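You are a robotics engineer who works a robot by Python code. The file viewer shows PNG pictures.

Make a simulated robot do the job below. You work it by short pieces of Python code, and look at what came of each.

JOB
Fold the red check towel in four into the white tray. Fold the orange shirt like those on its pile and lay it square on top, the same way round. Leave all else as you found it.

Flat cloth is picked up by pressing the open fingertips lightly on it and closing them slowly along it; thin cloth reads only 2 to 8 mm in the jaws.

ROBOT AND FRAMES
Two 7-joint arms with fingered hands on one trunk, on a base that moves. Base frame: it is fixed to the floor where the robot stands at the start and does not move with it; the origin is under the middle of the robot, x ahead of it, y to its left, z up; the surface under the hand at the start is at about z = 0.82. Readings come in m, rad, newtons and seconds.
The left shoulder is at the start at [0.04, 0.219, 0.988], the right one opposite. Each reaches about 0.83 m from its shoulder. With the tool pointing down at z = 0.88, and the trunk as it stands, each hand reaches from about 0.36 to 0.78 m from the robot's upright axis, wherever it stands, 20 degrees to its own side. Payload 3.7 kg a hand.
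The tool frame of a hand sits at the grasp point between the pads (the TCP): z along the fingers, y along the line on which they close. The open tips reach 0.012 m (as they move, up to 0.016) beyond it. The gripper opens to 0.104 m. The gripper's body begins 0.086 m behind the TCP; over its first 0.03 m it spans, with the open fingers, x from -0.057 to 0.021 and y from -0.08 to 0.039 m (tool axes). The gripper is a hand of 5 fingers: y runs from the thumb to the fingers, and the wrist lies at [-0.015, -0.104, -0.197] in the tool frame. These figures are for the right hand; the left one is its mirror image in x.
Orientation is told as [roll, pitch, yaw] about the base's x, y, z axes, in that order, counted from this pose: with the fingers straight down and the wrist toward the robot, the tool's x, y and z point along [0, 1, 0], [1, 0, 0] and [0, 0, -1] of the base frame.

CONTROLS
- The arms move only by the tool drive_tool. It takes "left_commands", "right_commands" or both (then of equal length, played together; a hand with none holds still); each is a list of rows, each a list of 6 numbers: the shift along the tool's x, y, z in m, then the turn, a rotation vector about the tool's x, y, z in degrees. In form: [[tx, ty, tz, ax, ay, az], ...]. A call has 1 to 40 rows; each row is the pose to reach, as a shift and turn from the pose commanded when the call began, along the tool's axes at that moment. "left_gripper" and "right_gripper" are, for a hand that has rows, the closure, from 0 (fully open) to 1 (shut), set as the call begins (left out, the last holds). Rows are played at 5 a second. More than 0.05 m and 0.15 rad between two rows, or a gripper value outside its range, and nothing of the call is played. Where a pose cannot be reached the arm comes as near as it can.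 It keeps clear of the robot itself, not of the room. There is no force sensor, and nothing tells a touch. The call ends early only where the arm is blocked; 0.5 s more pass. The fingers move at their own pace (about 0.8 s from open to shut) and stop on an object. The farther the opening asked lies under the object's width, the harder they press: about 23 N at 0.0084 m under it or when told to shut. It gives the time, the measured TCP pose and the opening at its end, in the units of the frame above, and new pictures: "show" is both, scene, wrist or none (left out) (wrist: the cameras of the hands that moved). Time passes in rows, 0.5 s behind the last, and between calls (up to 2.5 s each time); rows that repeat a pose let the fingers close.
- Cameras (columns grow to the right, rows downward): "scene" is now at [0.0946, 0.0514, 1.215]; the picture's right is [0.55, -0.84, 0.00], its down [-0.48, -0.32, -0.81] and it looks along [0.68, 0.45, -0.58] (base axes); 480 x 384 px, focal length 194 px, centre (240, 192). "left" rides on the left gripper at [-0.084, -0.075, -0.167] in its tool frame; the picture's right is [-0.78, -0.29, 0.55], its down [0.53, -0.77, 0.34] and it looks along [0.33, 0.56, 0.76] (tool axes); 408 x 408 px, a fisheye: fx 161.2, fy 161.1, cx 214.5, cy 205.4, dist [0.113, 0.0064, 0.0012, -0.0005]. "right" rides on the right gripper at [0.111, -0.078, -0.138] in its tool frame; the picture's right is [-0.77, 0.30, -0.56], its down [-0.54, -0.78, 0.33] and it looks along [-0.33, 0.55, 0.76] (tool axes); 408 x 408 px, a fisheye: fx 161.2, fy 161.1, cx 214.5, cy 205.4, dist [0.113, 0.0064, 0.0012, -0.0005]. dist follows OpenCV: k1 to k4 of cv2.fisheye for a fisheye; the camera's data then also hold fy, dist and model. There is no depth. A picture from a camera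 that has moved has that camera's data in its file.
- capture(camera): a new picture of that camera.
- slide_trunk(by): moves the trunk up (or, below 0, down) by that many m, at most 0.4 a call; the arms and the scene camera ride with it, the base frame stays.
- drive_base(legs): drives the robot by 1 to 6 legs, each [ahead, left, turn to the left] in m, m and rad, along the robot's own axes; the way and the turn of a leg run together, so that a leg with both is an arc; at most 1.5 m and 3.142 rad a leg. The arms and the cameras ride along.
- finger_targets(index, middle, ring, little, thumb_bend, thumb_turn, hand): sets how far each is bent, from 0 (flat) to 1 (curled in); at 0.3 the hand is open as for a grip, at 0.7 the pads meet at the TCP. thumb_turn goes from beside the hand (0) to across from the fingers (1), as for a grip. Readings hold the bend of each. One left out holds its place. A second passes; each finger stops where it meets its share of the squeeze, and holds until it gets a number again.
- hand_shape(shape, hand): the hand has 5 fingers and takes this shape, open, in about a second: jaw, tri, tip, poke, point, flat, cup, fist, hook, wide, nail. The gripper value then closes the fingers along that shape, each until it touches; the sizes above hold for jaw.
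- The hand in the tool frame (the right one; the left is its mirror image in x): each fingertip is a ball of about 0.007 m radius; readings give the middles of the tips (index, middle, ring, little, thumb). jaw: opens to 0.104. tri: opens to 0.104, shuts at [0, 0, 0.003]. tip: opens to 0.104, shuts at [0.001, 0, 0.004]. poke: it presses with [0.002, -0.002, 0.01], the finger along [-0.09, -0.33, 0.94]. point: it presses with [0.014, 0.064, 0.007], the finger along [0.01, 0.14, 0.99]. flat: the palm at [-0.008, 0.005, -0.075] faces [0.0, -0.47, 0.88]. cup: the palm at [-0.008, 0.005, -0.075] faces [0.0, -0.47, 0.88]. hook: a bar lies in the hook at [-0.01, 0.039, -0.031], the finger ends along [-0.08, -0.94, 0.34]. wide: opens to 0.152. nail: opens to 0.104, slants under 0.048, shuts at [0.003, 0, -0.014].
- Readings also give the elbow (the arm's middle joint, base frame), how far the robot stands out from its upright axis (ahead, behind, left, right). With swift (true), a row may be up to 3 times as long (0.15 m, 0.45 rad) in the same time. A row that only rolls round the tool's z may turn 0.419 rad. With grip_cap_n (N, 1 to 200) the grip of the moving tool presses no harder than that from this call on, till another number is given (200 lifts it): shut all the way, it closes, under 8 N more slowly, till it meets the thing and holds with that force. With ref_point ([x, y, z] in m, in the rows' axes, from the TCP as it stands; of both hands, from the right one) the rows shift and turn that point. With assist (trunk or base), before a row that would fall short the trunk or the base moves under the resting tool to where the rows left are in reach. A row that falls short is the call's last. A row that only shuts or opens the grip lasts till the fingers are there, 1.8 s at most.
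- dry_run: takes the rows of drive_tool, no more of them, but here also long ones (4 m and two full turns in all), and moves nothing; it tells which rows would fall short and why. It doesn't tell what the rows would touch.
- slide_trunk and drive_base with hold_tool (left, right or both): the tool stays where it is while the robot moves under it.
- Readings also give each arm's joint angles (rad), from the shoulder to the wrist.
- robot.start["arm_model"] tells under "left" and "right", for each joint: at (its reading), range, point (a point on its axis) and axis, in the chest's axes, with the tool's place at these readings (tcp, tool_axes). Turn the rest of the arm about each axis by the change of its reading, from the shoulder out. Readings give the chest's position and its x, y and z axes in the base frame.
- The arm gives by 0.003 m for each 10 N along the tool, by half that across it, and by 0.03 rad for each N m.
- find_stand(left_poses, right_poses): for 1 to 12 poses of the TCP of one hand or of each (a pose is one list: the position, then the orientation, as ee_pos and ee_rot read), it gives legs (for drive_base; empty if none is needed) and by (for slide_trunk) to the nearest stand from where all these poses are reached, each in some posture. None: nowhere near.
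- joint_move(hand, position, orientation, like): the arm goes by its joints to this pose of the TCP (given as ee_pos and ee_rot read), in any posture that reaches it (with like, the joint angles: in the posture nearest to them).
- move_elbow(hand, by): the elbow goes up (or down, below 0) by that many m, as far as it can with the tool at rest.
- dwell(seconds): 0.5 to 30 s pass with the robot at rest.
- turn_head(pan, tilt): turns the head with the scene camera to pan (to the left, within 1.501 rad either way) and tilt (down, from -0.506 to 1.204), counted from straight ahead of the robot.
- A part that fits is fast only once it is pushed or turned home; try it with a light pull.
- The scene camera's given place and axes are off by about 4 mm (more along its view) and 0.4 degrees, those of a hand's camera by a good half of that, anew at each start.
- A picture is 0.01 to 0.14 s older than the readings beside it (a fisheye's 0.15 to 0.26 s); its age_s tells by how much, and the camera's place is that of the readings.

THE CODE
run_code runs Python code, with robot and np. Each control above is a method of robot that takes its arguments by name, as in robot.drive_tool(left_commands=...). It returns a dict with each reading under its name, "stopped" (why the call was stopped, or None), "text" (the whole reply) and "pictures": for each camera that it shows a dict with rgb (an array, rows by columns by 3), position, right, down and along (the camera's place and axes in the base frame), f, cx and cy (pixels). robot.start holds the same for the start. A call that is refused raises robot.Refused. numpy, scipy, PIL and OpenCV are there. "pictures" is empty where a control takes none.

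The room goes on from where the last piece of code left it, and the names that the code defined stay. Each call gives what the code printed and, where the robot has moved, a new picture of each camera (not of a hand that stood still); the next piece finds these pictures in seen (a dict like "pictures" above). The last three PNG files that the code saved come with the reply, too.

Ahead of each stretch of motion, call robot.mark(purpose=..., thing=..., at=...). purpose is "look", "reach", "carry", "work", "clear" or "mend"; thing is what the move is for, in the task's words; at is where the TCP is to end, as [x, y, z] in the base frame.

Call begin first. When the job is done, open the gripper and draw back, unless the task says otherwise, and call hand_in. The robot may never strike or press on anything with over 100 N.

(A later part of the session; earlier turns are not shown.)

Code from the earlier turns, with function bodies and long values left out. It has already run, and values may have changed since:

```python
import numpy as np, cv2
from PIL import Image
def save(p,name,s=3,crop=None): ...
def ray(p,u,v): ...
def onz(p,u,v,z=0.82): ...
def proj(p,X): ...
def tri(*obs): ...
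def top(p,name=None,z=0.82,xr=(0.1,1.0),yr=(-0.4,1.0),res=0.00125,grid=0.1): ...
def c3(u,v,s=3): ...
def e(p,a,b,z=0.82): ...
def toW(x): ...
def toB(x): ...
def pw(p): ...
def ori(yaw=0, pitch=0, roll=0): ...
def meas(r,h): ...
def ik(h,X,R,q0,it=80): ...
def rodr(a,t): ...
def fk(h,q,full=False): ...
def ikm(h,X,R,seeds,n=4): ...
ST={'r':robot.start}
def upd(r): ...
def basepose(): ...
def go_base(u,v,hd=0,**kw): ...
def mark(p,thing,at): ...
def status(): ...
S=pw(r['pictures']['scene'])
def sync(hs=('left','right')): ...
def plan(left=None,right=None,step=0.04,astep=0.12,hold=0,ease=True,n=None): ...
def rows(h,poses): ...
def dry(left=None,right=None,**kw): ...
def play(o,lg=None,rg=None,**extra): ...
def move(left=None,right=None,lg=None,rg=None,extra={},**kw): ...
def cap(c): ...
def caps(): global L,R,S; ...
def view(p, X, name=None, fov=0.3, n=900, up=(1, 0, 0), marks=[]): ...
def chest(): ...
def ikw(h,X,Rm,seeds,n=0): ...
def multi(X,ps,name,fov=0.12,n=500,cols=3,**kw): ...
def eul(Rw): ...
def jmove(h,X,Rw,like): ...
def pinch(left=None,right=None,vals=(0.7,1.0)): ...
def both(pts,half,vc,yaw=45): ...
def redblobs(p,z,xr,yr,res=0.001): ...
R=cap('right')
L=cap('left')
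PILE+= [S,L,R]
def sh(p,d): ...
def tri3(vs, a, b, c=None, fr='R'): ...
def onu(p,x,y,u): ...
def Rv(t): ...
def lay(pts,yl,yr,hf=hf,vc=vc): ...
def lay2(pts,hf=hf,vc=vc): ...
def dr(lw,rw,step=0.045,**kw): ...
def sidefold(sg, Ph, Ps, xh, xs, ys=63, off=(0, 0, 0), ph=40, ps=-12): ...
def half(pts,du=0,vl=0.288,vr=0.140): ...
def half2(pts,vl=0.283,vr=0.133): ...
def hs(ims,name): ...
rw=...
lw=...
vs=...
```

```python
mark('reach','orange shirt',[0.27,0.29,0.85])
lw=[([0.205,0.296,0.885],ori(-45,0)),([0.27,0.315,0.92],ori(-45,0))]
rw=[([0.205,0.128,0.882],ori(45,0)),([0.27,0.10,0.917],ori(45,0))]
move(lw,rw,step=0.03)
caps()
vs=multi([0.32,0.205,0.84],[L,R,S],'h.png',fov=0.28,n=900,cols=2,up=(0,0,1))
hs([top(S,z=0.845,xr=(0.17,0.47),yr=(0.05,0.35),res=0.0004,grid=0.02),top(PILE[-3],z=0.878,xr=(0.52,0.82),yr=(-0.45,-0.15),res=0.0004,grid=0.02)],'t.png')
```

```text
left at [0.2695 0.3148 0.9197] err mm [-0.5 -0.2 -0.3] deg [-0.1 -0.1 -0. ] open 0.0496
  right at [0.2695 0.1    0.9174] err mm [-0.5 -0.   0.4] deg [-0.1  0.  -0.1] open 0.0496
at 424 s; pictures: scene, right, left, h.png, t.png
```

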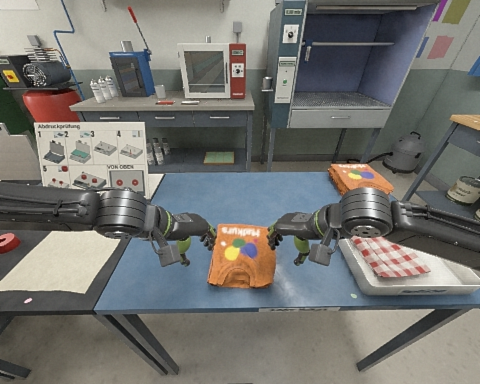

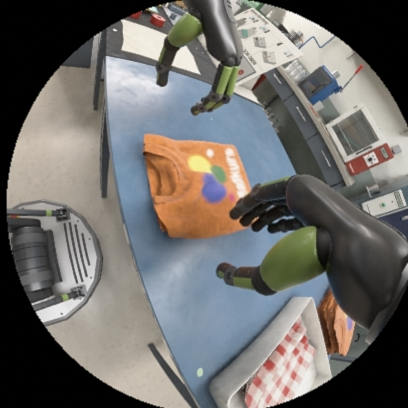

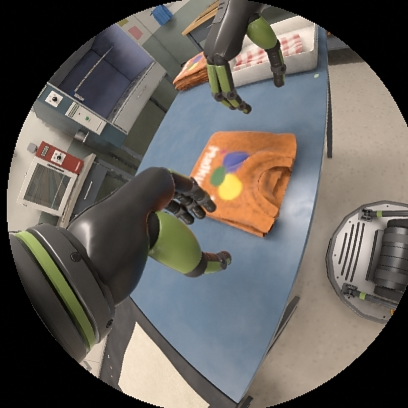

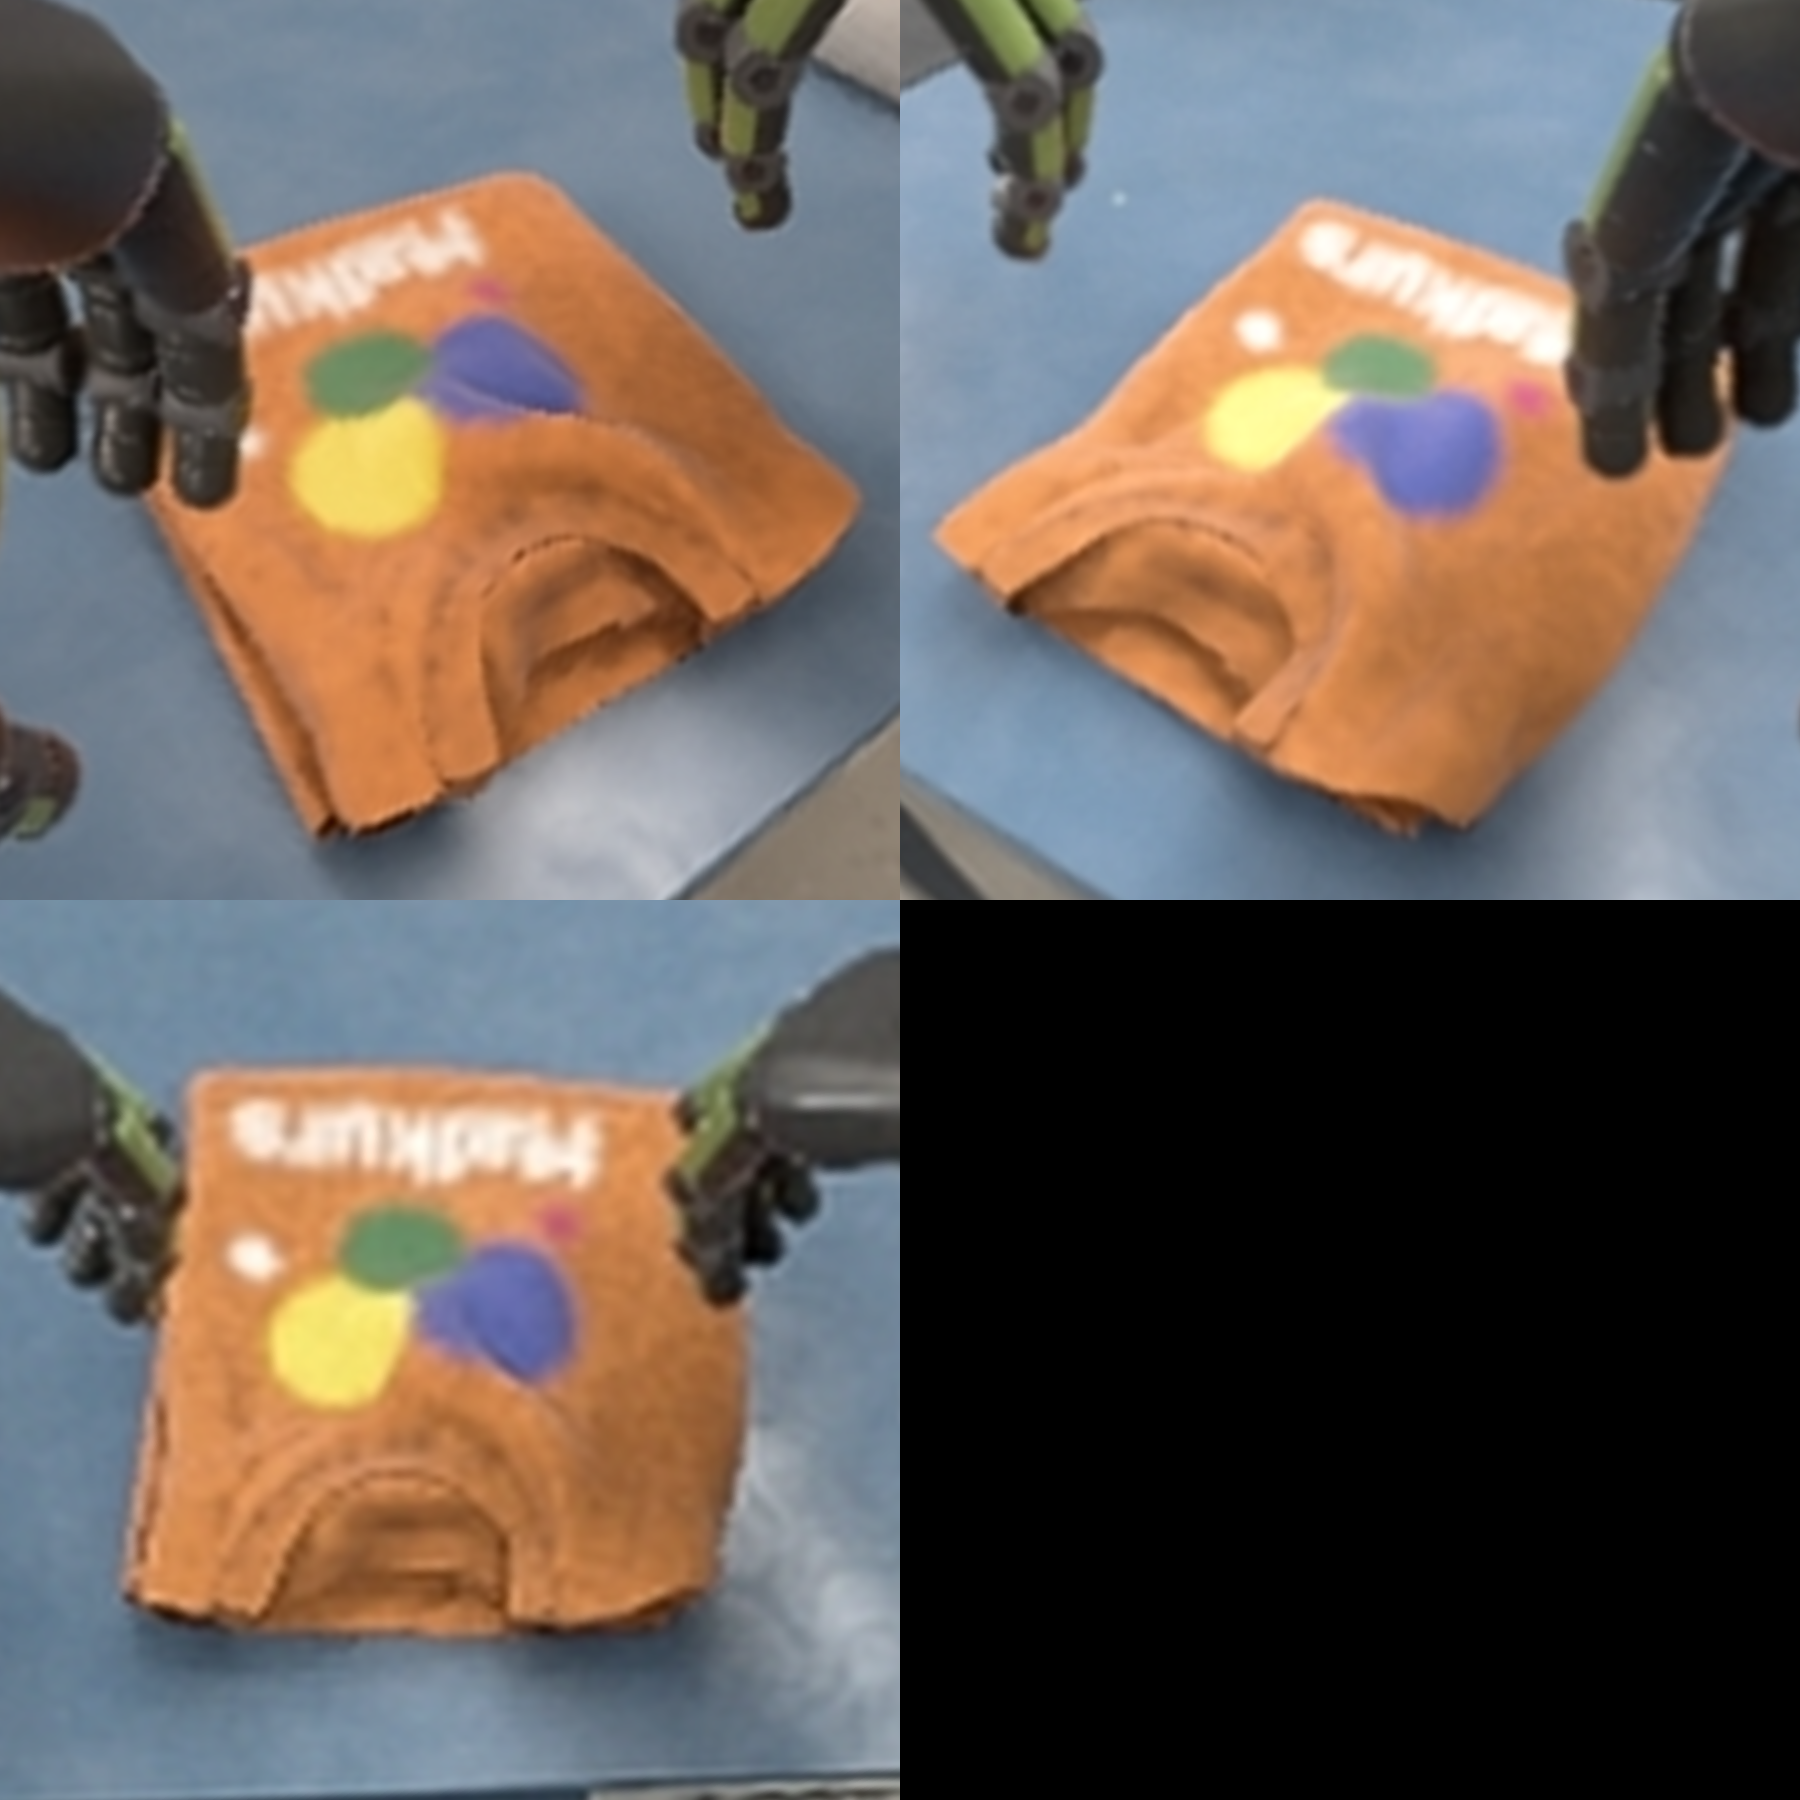

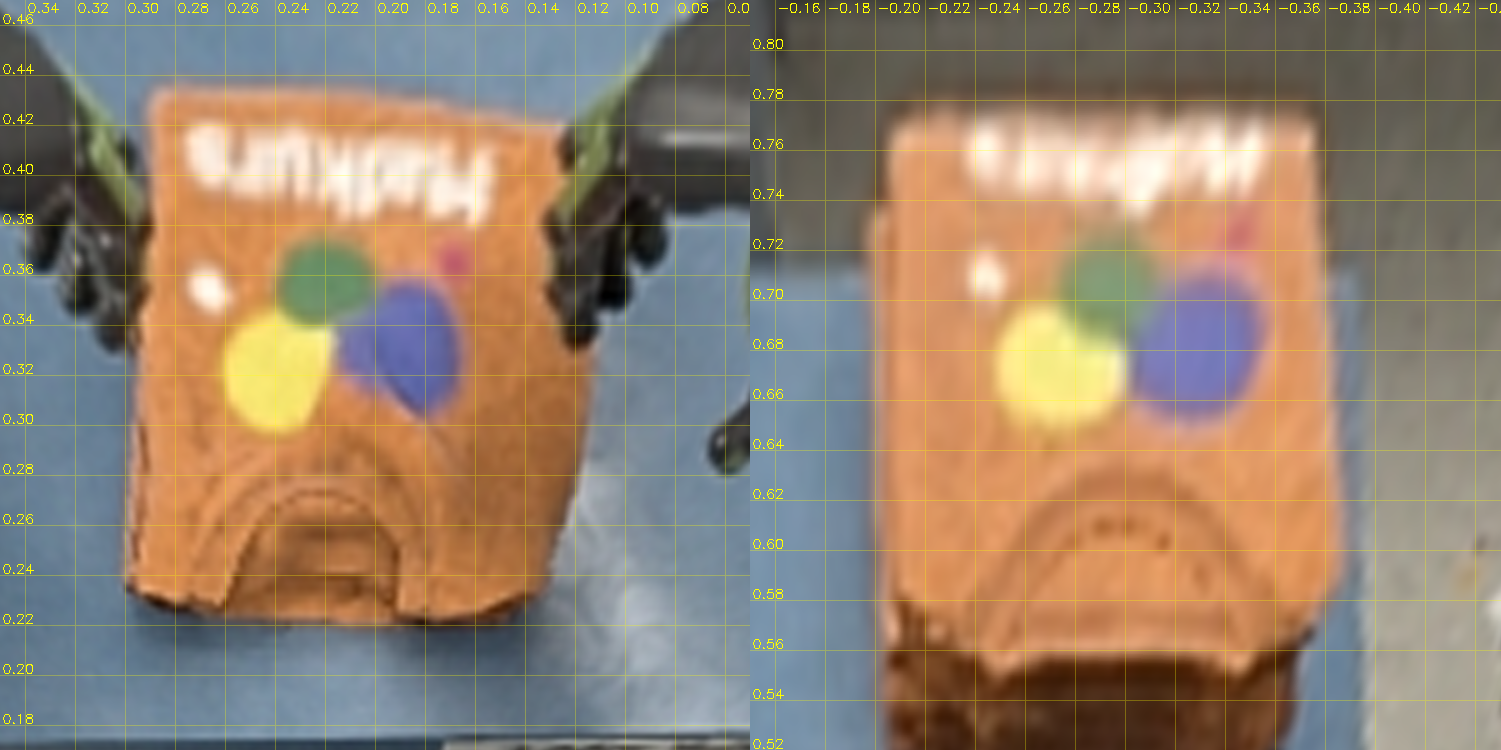

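```python
mark('work','orange shirt',[0.20,0.283,0.846])
PL=np.array([0.280,0.285,0.848]); PR=np.array([0.287,0.146,0.846])
move([(PL+[0,0.003,0.03],ori(-45)),(PL,ori(-45))],[(PR+[0,-0.003,0.032],ori(45)),(PR,ori(45))],lg=0.47,rg=0.47,step=0.02)
caps()
vs=multi([0.30,0.205,0.84],[L,R,S],'h.png',fov=0.28,n=600,cols=3,up=(0,0,1))
hs([top(p,z=0.82,xr=(0.14,0.26),yr=(0.0,0.42),res=0.0005,grid=0.02) for p in (L,R)],'t.png')
```

```text
left at [0.2796 0.2849 0.8478] err mm [-0.4 -0.1 -0.2] deg [-0.1 -0.1  0.1] open 0.0542
  right at [0.287  0.1459 0.8457] err mm [-0.  -0.1 -0.3] deg [-0.2 -0.  -0.1] open 0.0542
at 426 s; pictures: scene, right, left, h.png, t.png
```

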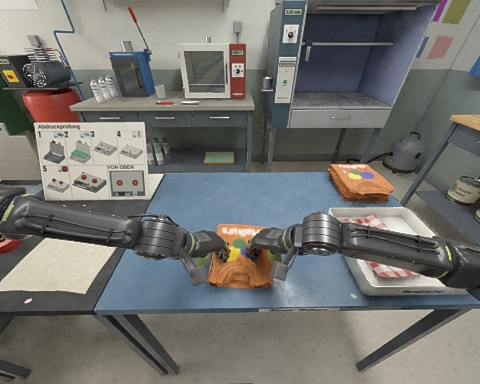

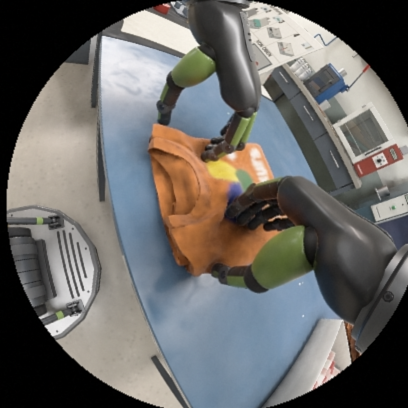

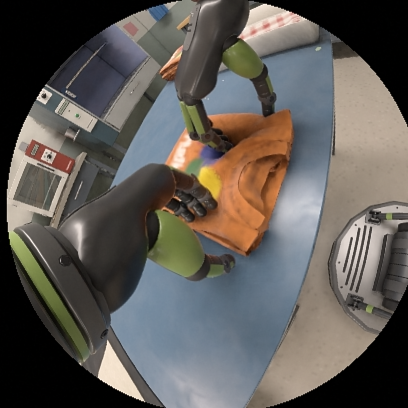

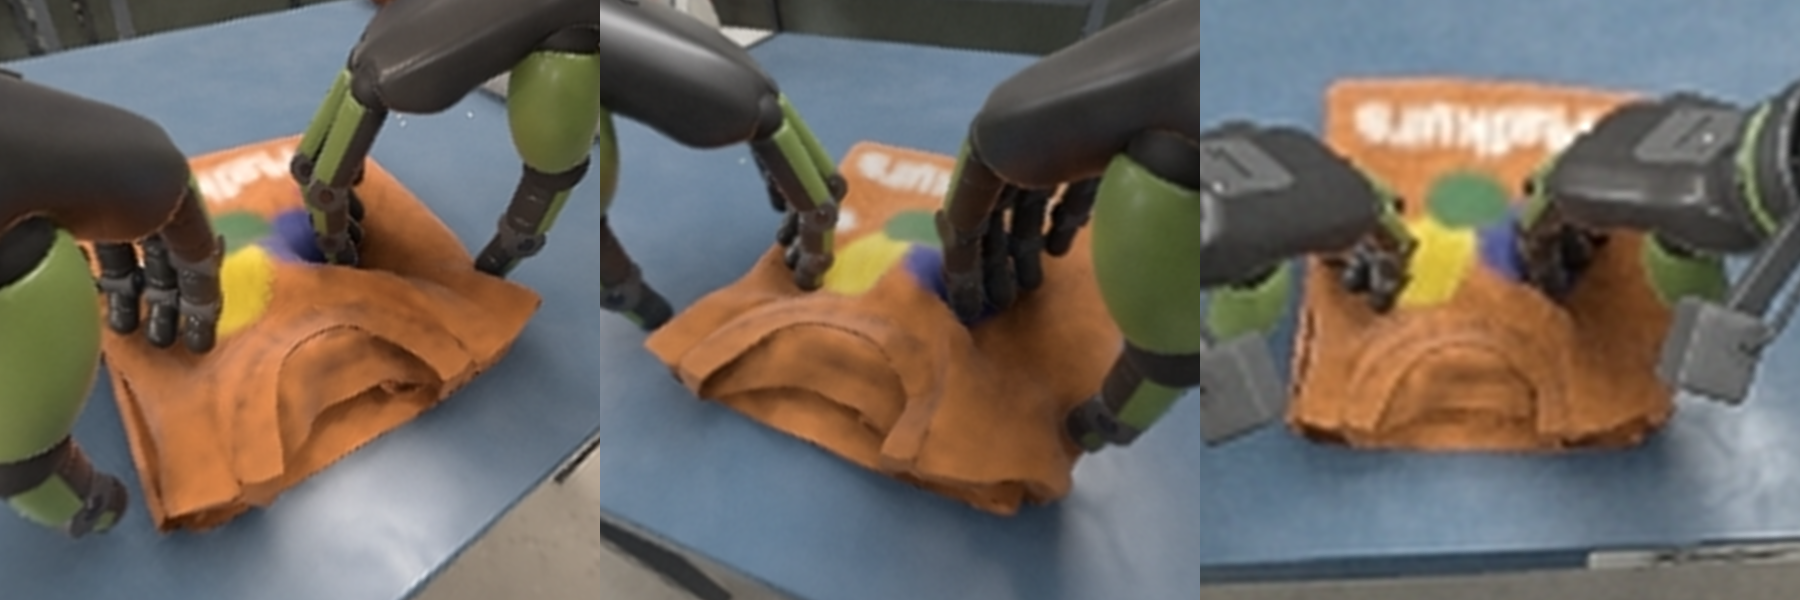

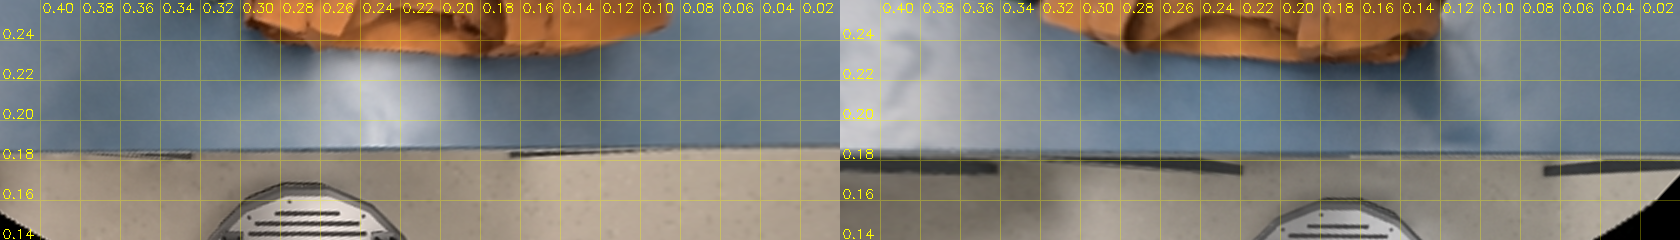

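```python
move([PL+[0,0,-0.007]],[PR+[0,0,-0.007]],n=1)
u0,v0,_=basepose()
go_base(u0-0.085,v0,0); sync(); status()
caps()
vs=multi([0.215,0.205,0.84],[L,R,S],'h.png',fov=0.28,n=600,cols=3,up=(0,0,1))
hs([top(p,z=0.82,xr=(0.10,0.30),yr=(0.05,0.37),res=0.0004,grid=0.02) for p in (L,R)],'t.png')
```

```text
left at [0.2791 0.2846 0.8413] err mm [-0.9 -0.4  0.3] deg [-0.1 -0.1 -0. ] open 0.0542
  right at [0.2865 0.1465 0.8408] err mm [-0.5  0.5  1.8] deg [-0.  -0.2 -0. ] open 0.0546
base [-0.209  0.218 -0.004]
left [0.1935 0.2834 0.8413] yaw -45.1 pitch 0.3 roll 0.0 open 0.055 q [ 1.85  0.71 -2.16  2.2   0.88 -0.68  1.07] elb [0.08 0.63 1.17]
right [0.2004 0.145  0.8398] yaw 44.8 pitch -0.0 roll -0.2 open 0.0544 q [ 1.2   0.8  -1.4   2.17  0.93 -1.09  0.64] elb [ 0.05 -0.22  1.03]
chest [-0.208  0.216  1.107] t 430.1
at 430 s; pictures: scene, right, left, h.png, t.png
```

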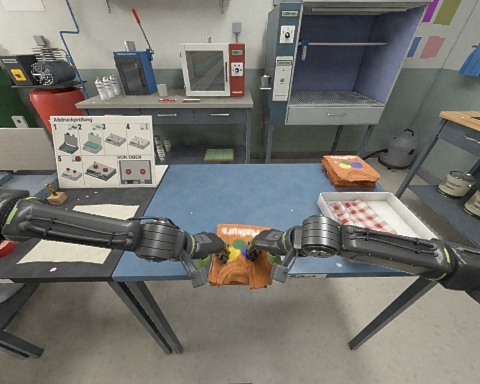

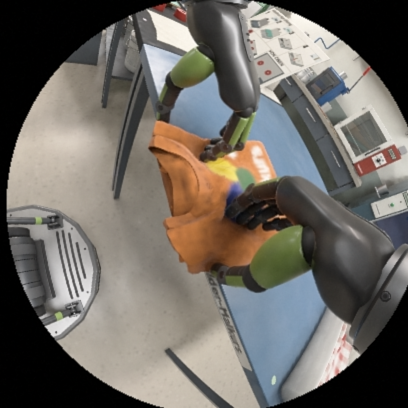

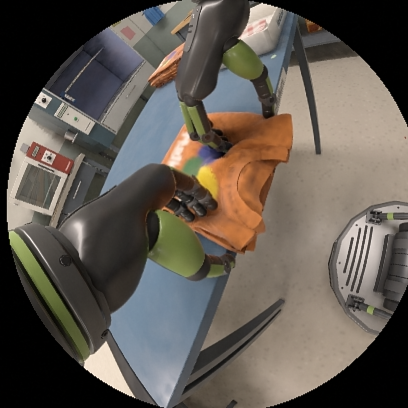

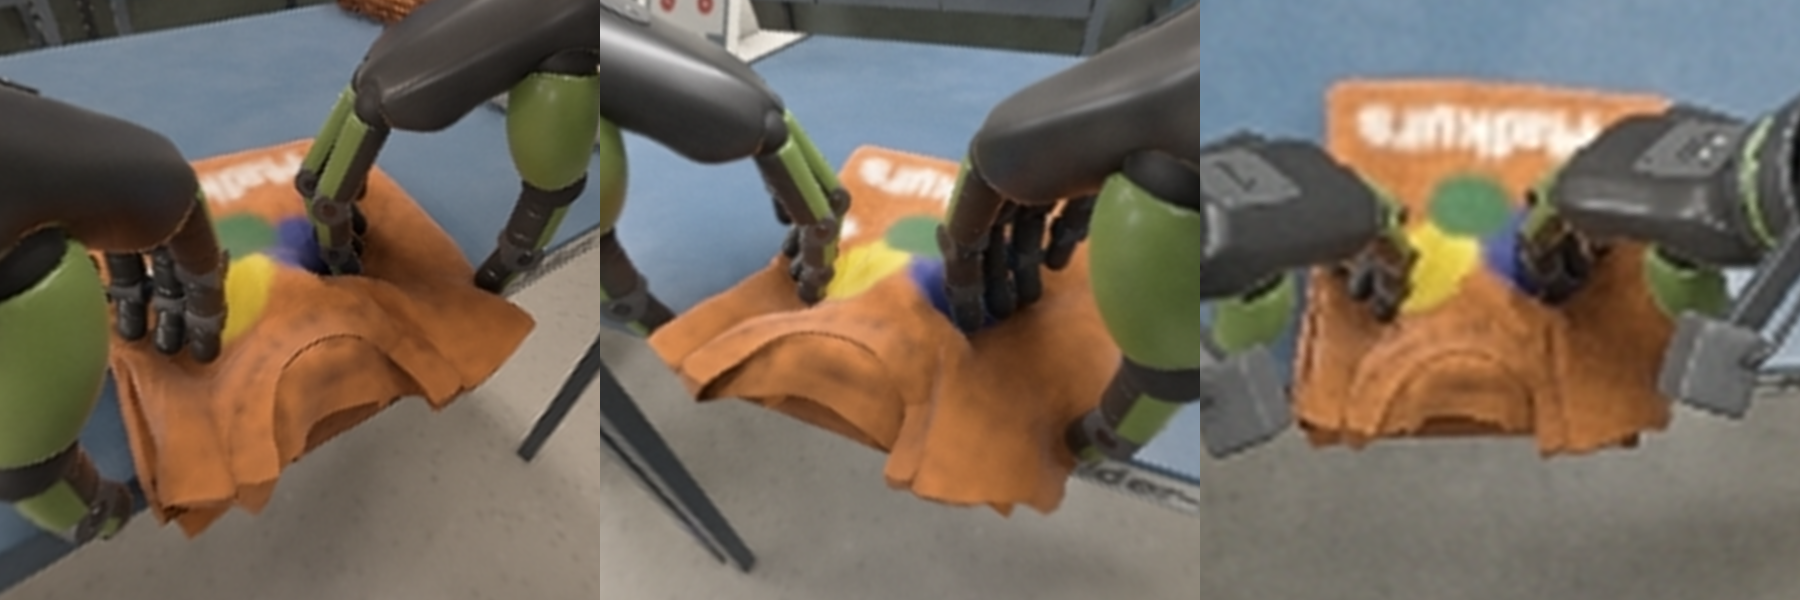

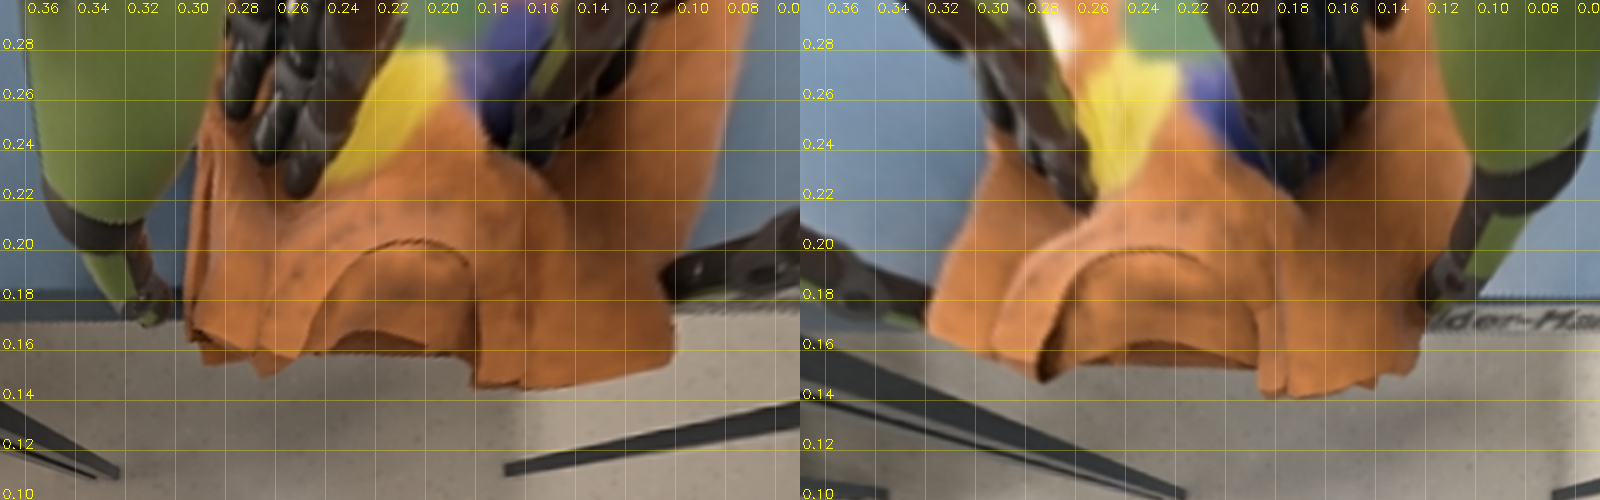

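```python
def grip_path(du=0,y=42,p=42):
    lw=[([0.178+du,0.284,0.8413],ori(-45)),([0.174+du,0.288,0.872],ori(-45,8)),([0.150+du,0.302,0.865],ori(-y,p-14)),([0.141+du,0.300,0.834],ori(-y,p)),([0.163+du,0.279,0.831],ori(-y,p))]
    rw=[([0.196+du,0.145,0.8398],ori(45)),([0.188+du,0.138,0.875],ori(45,8)),([0.150+du,0.117,0.863],ori(y,p-14)),([0.140+du,0.120,0.830],ori(y,p)),([0.162+du,0.142,0.827],ori(y,p))]
    return lw,rw
for p in (42,36):
    dr(*grip_path(0,42,p))
# reach at the pile, tried as offsets from a stand at (ub,vb)
ub0,vb0,_=basepose()
def at_pile(ub,vb,pts,y=42,half=0.068,vc=-0.305):
    o=np.array([ub0-ub,vb0-vb,0])
    return [(np.array([u,vc+half,z])+o,ori(-y,p)) for u,z,p in pts],[(np.array([u,vc-half,z])+o,ori(y,p)) for u,z,p in pts]
for ub,vb in ((-0.03,-0.17),(-0.08,-0.2),(0.0,-0.14)):
    lw,rw=at_pile(ub,vb,[(0.45,1.08,45),(0.74,1.09,45),(0.70,1.03,45),(0.58,0.91,42)])
    print(ub,vb); dr(lw,rw)
print(ST['r']['stands out'])
```

```text
9 left hand would fall short: row 5 (row 5: joint 4 at its end (1 is at the shoulder); short by 0.004 m and 0.035 rad; another posture of the arm reaches the last pose; with assist the robot looks for a place from which the rows are in reach)

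8 left hand would fall short: row 5 (row 5: joint 4 at its end (1 is at the shoulder); short by 0.013 m and 0.122 rad; another posture of the arm reaches the last pose; with assist the robot looks for a place from which the rows are in reach)

-0.03 -0.17
25 every row is in reach

-0.08 -0.2
25 left hand would fall short: row 16, 17, 18 (row 16: the arm is stretched; short by 0.016 m and 0.0 rad; another posture of the arm reaches the last pose; with assist the robot looks for a place from which the rows are in reach)
right hand would fall short: row 16, 17, 18 (row 16: the arm is stretched; short by 0.018 m and 0.0 rad; another posture of the arm reaches the last pose; with assist the robot looks for a place from which the rows are in reach)

0.0 -0.14
26 every row is in reach

[0.48, 0.38, 0.49, 0.5]
at 431 s; pictures: scene
```

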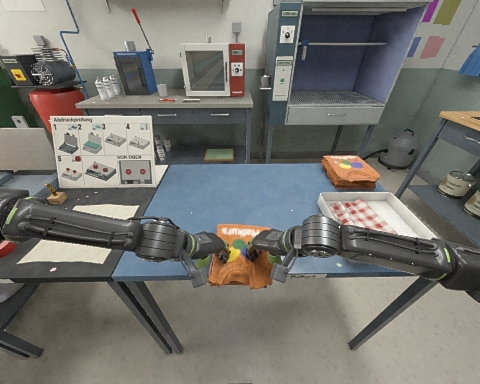

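```python
y=45;p=45
lw=[([0.180,0.284,0.8413],ori(-45)),([0.178,0.289,0.872],ori(-45,10)),([0.158,0.308,0.868],ori(-y,p-12)),([0.150,0.310,0.836],ori(-y,p))]
rw=[([0.197,0.145,0.8398],ori(45)),([0.190,0.137,0.875],ori(45,10)),([0.157,0.110,0.866],ori(y,p-12)),([0.148,0.108,0.832],ori(y,p))]
if dr(lw+[([0.164,0.279,0.831],ori(-y,p))],rw+[([0.162,0.142,0.827],ori(y,p))],step=0.02):
    move(lw[:1],rw[:1],n=2)
    mark('reach','orange shirt',[0.164,0.279,0.831])
    move(lw[1:],rw[1:],lg=0.4,rg=0.4,step=0.02,astep=0.1)
    caps(); status()
    vs=multi([0.17,0.21,0.83],[L,R,S],'h.png',fov=0.26,n=900,cols=2,up=(0,0,1))
```

```text
11 every row is in reach

  left at [0.18   0.2841 0.8421] err mm [0.  0.1 0.8] deg [-0.2 -0.2 -0.1] open 0.056
  right at [0.1975 0.1446 0.84  ] err mm [ 0.5 -0.4  0.2] deg [-0.2 -0.2 -0.2] open 0.0548
  left at [0.15   0.3104 0.8365] err mm [0.  0.4 0.5] deg [-0.   0.1  0.2] open 0.062
  right at [0.1479 0.1079 0.8317] err mm [-0.1 -0.1 -0.3] deg [-0.2  0.3  0.1] open 0.0616
left [0.15   0.3104 0.8365] yaw -44.7 pitch 44.9 roll -0.2 open 0.062 q [ 0.82  1.23 -1.69  2.35 -1.14 -0.54  2.05] elb [-0.08  0.73  1.02]
right [0.1479 0.1079 0.8317] yaw 45.0 pitch 44.7 roll 0.1 open 0.0616 q [-0.08  1.1  -0.66  2.33 -0.78 -0.17  1.53] elb [-0.17 -0.28  0.95]
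chest [-0.21   0.216  1.107] t 434.5
at 435 s; pictures: scene, right, left, h.png
```

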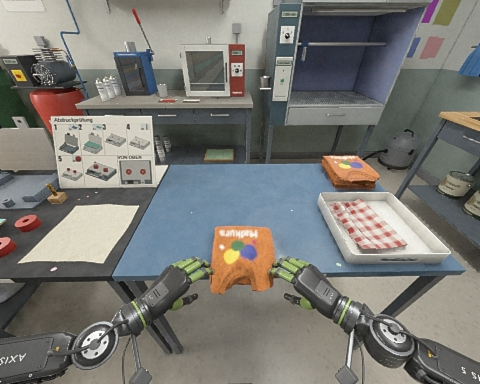

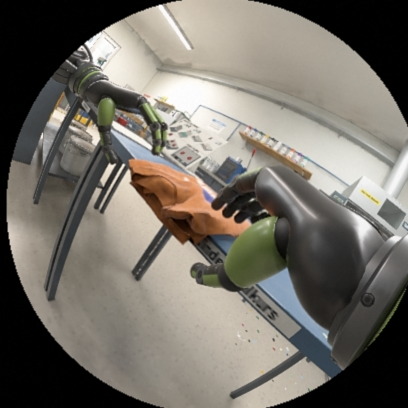

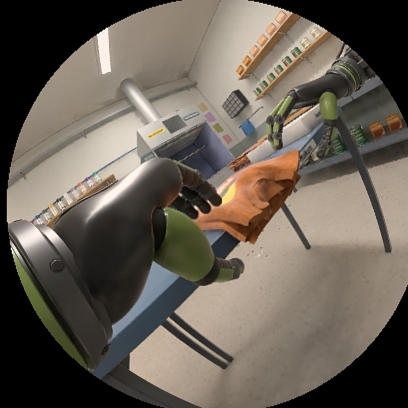

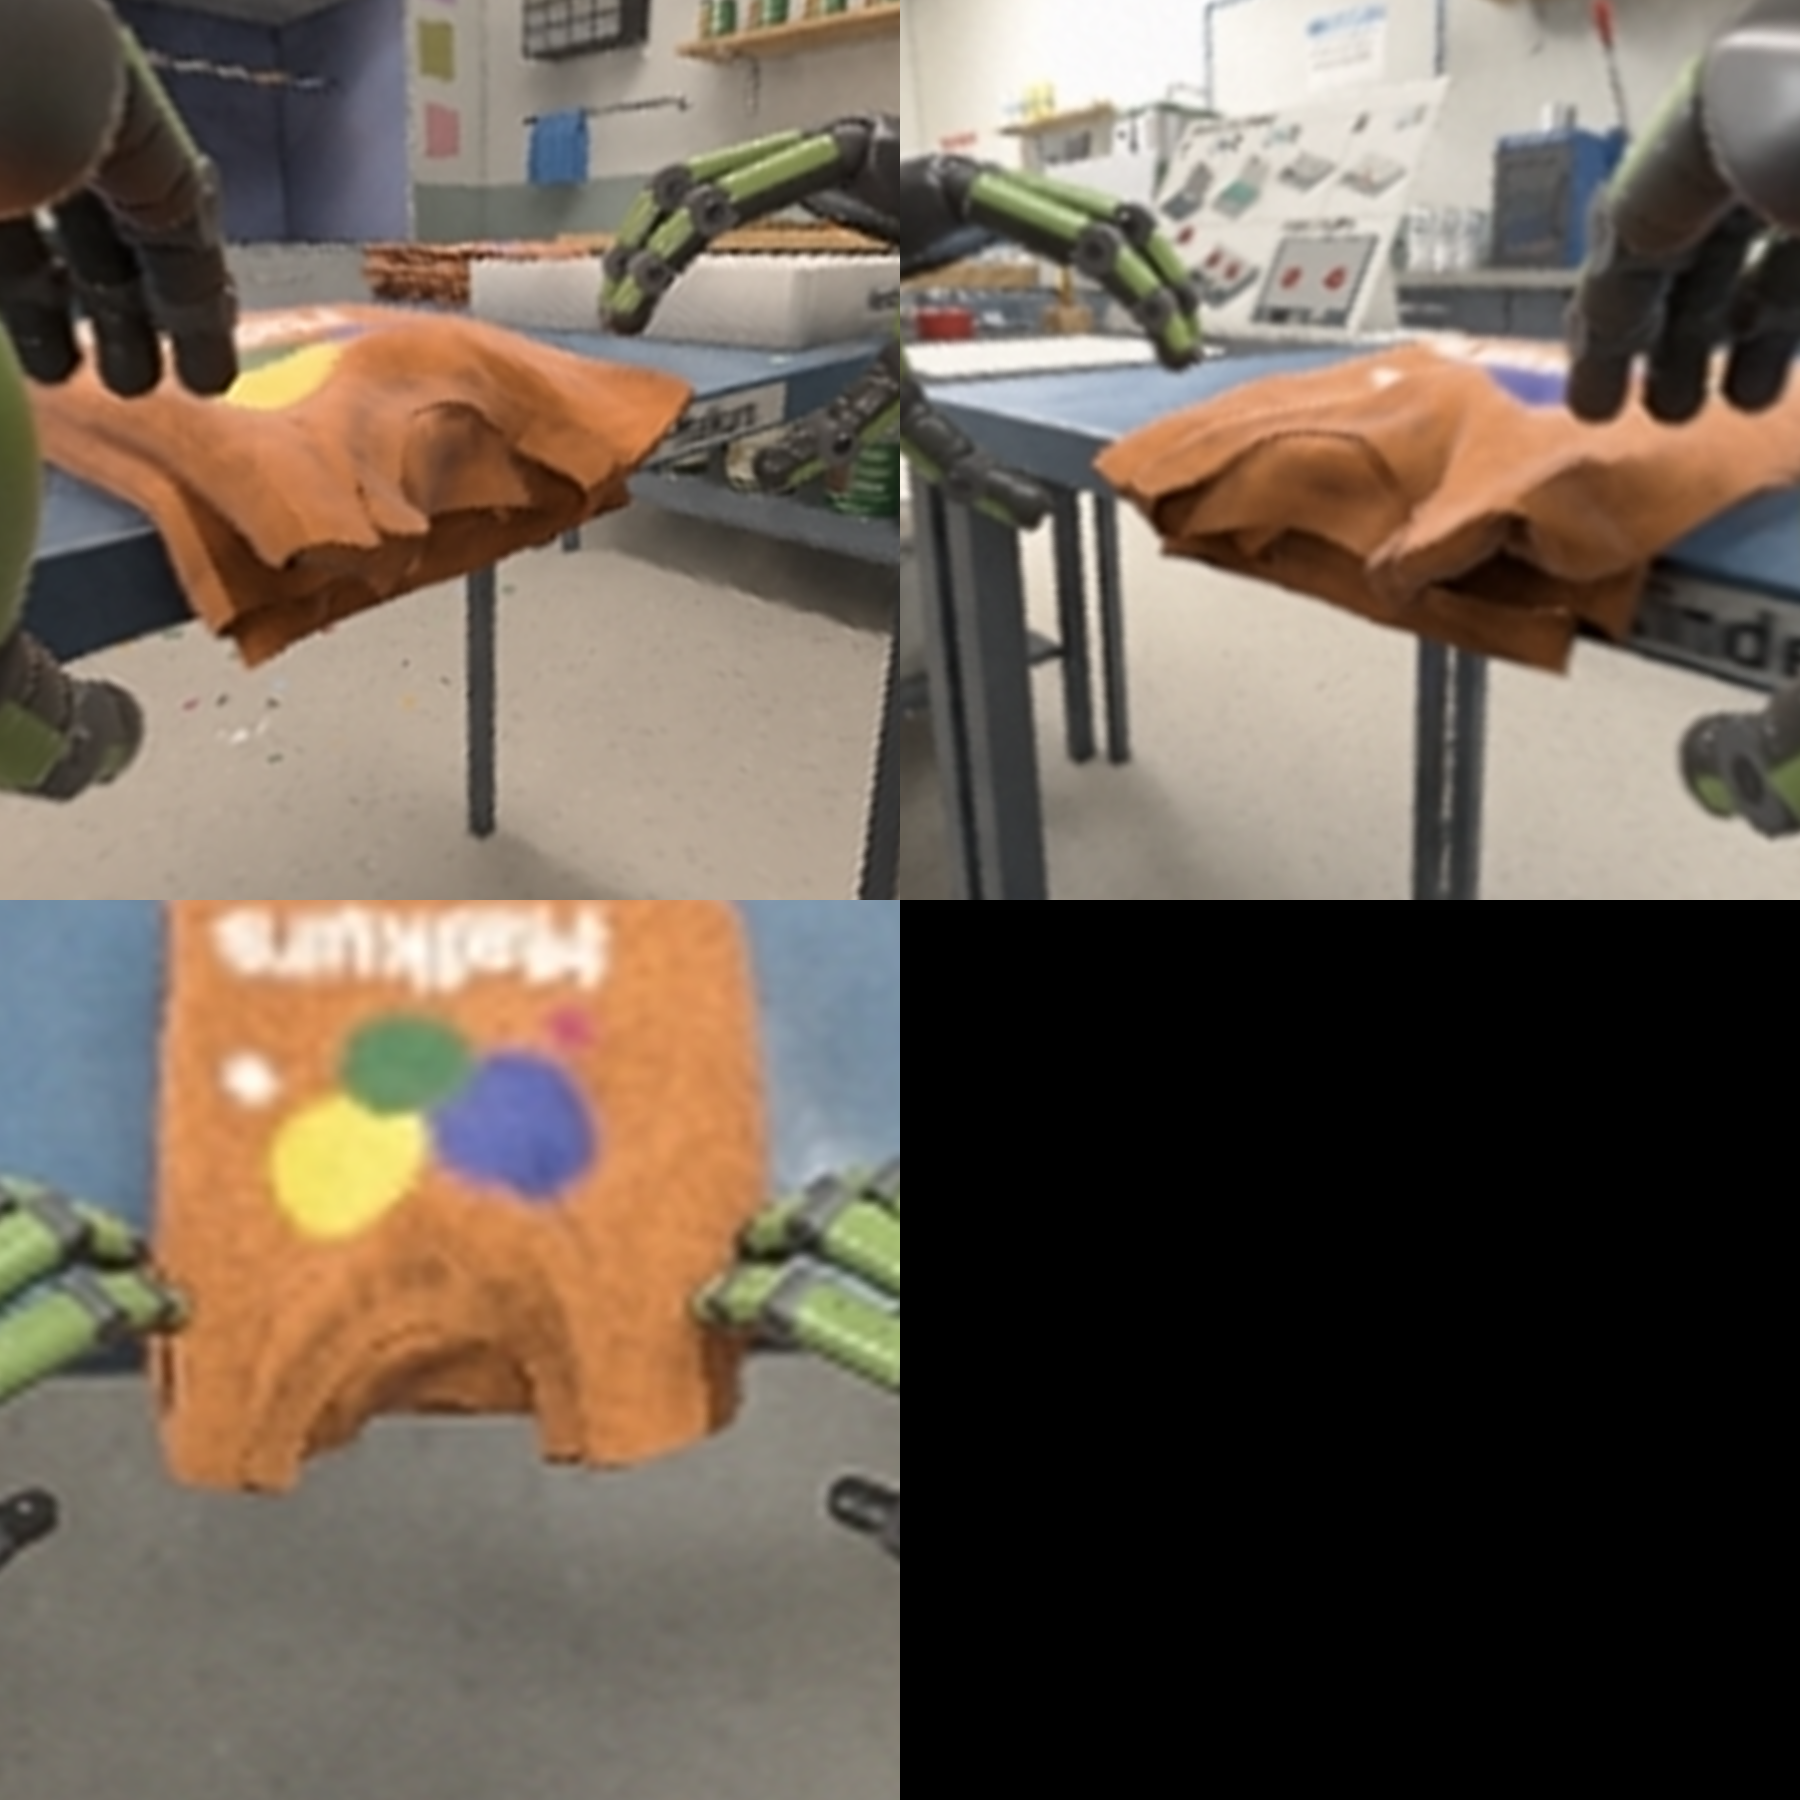

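```python
print('L hem front tip',tri3(vs,(250,665),(265,552),None,'L'))
print('L hem fold corner',tri3(vs,(218,633),None,(165,505),'L'))
print('L shoulder',tri3(vs,(283,567),(195,462),(170,575),'L'))
print('R hem tip',tri3(vs,(628,505),(665,672),None))
print('R hem fold corner',tri3(vs,None,(718,640),(735,520)))
print('R shoulder',tri3(vs,(692,383),(690,458),(700,540)))
print('R collar tip',tri3(vs,(585,487),(478,555),(545,558)))
print('table edge top L',onz(vs[0],0,553,0.82),onz(vs[0],150,522,0.82),'R',onz(vs[1],760,550,0.82))
Image.fromarray(np.hstack([view(L,[0.165,0.285,0.82],fov=0.12,n=800,up=(0,0,1))['rgb'],view(R,[0.165,0.135,0.82],fov=0.12,n=800,up=(0,0,1))['rgb']])).save('b.png')
print(L['position'],R['position'])
```

```text
L hem front tip (array([0.1652, 0.2799, 0.7882]), [0.0013, 0.0013])
L hem fold corner (array([0.1754, 0.2865, 0.7978]), [0.0036, 0.0036])
L shoulder (array([0.1428, 0.2832, 0.8221]), [0.0002, 0.0007, 0.0005])
R hem tip (array([0.1515, 0.1304, 0.7961]), [0.0017, 0.0017])
R hem fold corner (array([0.1556, 0.1196, 0.8043]), [0.0015, 0.0015])
R shoulder (array([0.134 , 0.1279, 0.844 ]), [0.0018, 0.0076, 0.0075])
R collar tip (array([0.1391, 0.1748, 0.8155]), [0.0012, 0.0011, 0.0015])
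table edge top L [0.19871738 0.32245245 0.82      ] [0.19630696 0.28860166 0.82      ] R [0.17124795 0.11936816 0.82      ]
[0.0014131  0.36771491 0.8879    ] [-0.00785456  0.05481556  0.8816    ]
at 435 s; pictures: b.png
```

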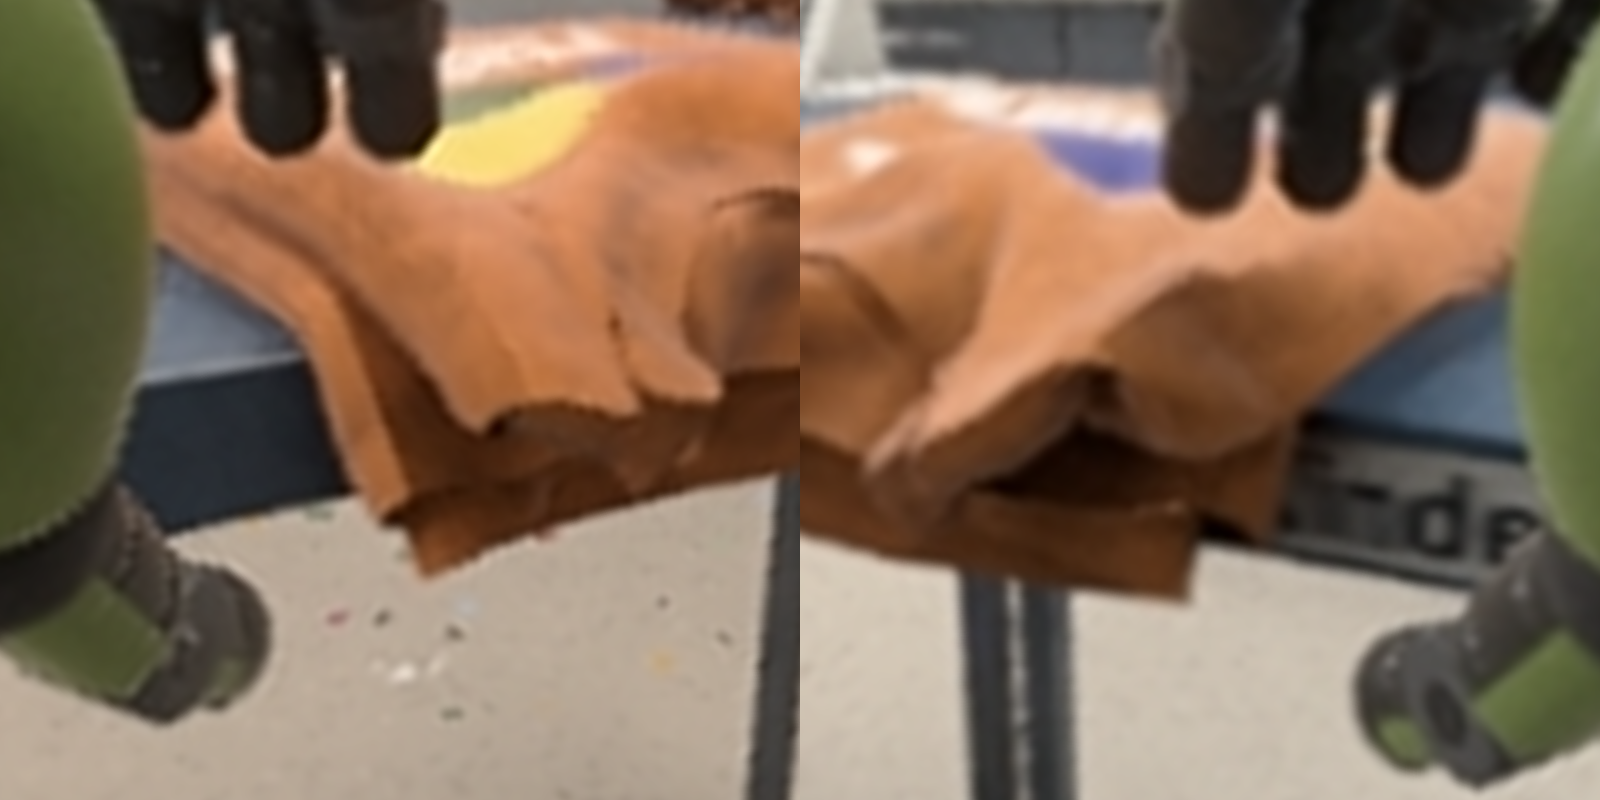

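```python
def gap(c): return float(np.interp(c,[0,0.4,0.52,0.6,0.72,0.86,1.0],[0.060,0.038,0.032,0.028,0.0217,0.015,0.010]))
def by_thumb(T,c,yaw,p):
    Rm=ori(yaw,p); return (np.array(T)+Rm[:,1]*gap(c)-Rm[:,2]*0.003,Rm)
c=0.15
lw=[by_thumb([0.140,0.315,0.785],c,-45,51),by_thumb([0.152,0.296,0.772],c,-45,55),by_thumb([0.173,0.273,0.772],c,-45,55)]
rw=[by_thumb([0.137,0.098,0.783],c,45,51),by_thumb([0.148,0.115,0.772],c,45,55),by_thumb([0.170,0.137,0.774],c,45,55)]
for w in lw+rw: print(w[0].round(3), (w[0]+w[1][:,1]*gap(c)).round(3))
if dr(lw,rw,step=0.02):
    move(lw,rw,lg=c,rg=c,step=0.015,astep=0.08)
    caps(); status()
    hs([view(L,[0.17,0.275,0.81],fov=0.14,n=800,up=(0,0,1))['rgb'],view(R,[0.17,0.135,0.81],fov=0.14,n=800,up=(0,0,1))['rgb']],'b.png')
```

```text
[0.161 0.294 0.827] [0.184 0.271 0.867]
[0.171 0.277 0.816] [0.192 0.256 0.859]
[0.192 0.254 0.816] [0.213 0.233 0.859]
[0.158 0.119 0.825] [0.181 0.142 0.865]
[0.167 0.134 0.816] [0.188 0.155 0.859]
[0.189 0.156 0.818] [0.21  0.177 0.861]
6 every row is in reach

  left at [0.1929 0.2538 0.8164] err mm [0.7 0.1 0.3] deg [-0.1 -0.1 -0. ] open 0.088
  right at [0.1895 0.1556 0.8181] err mm [ 0.3 -0.7 -0. ] deg [ 0.1 -0.1 -0.1] open 0.0876
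left [0.1929 0.2538 0.8164] yaw -45.0 pitch 55.1 roll 0.0 open 0.088 q [ 0.76  0.95 -1.66  2.09 -1.39 -0.66  2.23] elb [-0.03  0.68  0.96]
right [0.1895 0.1556 0.8181] yaw 44.9 pitch 55.1 roll -0.0 open 0.0876 q [-0.13  0.67 -0.51  2.1  -1.07  0.08  1.57] elb [-0.19 -0.19  0.85]
chest [-0.21   0.216  1.106] t 436.4
at 436 s; pictures: scene, right, left, b.png
```

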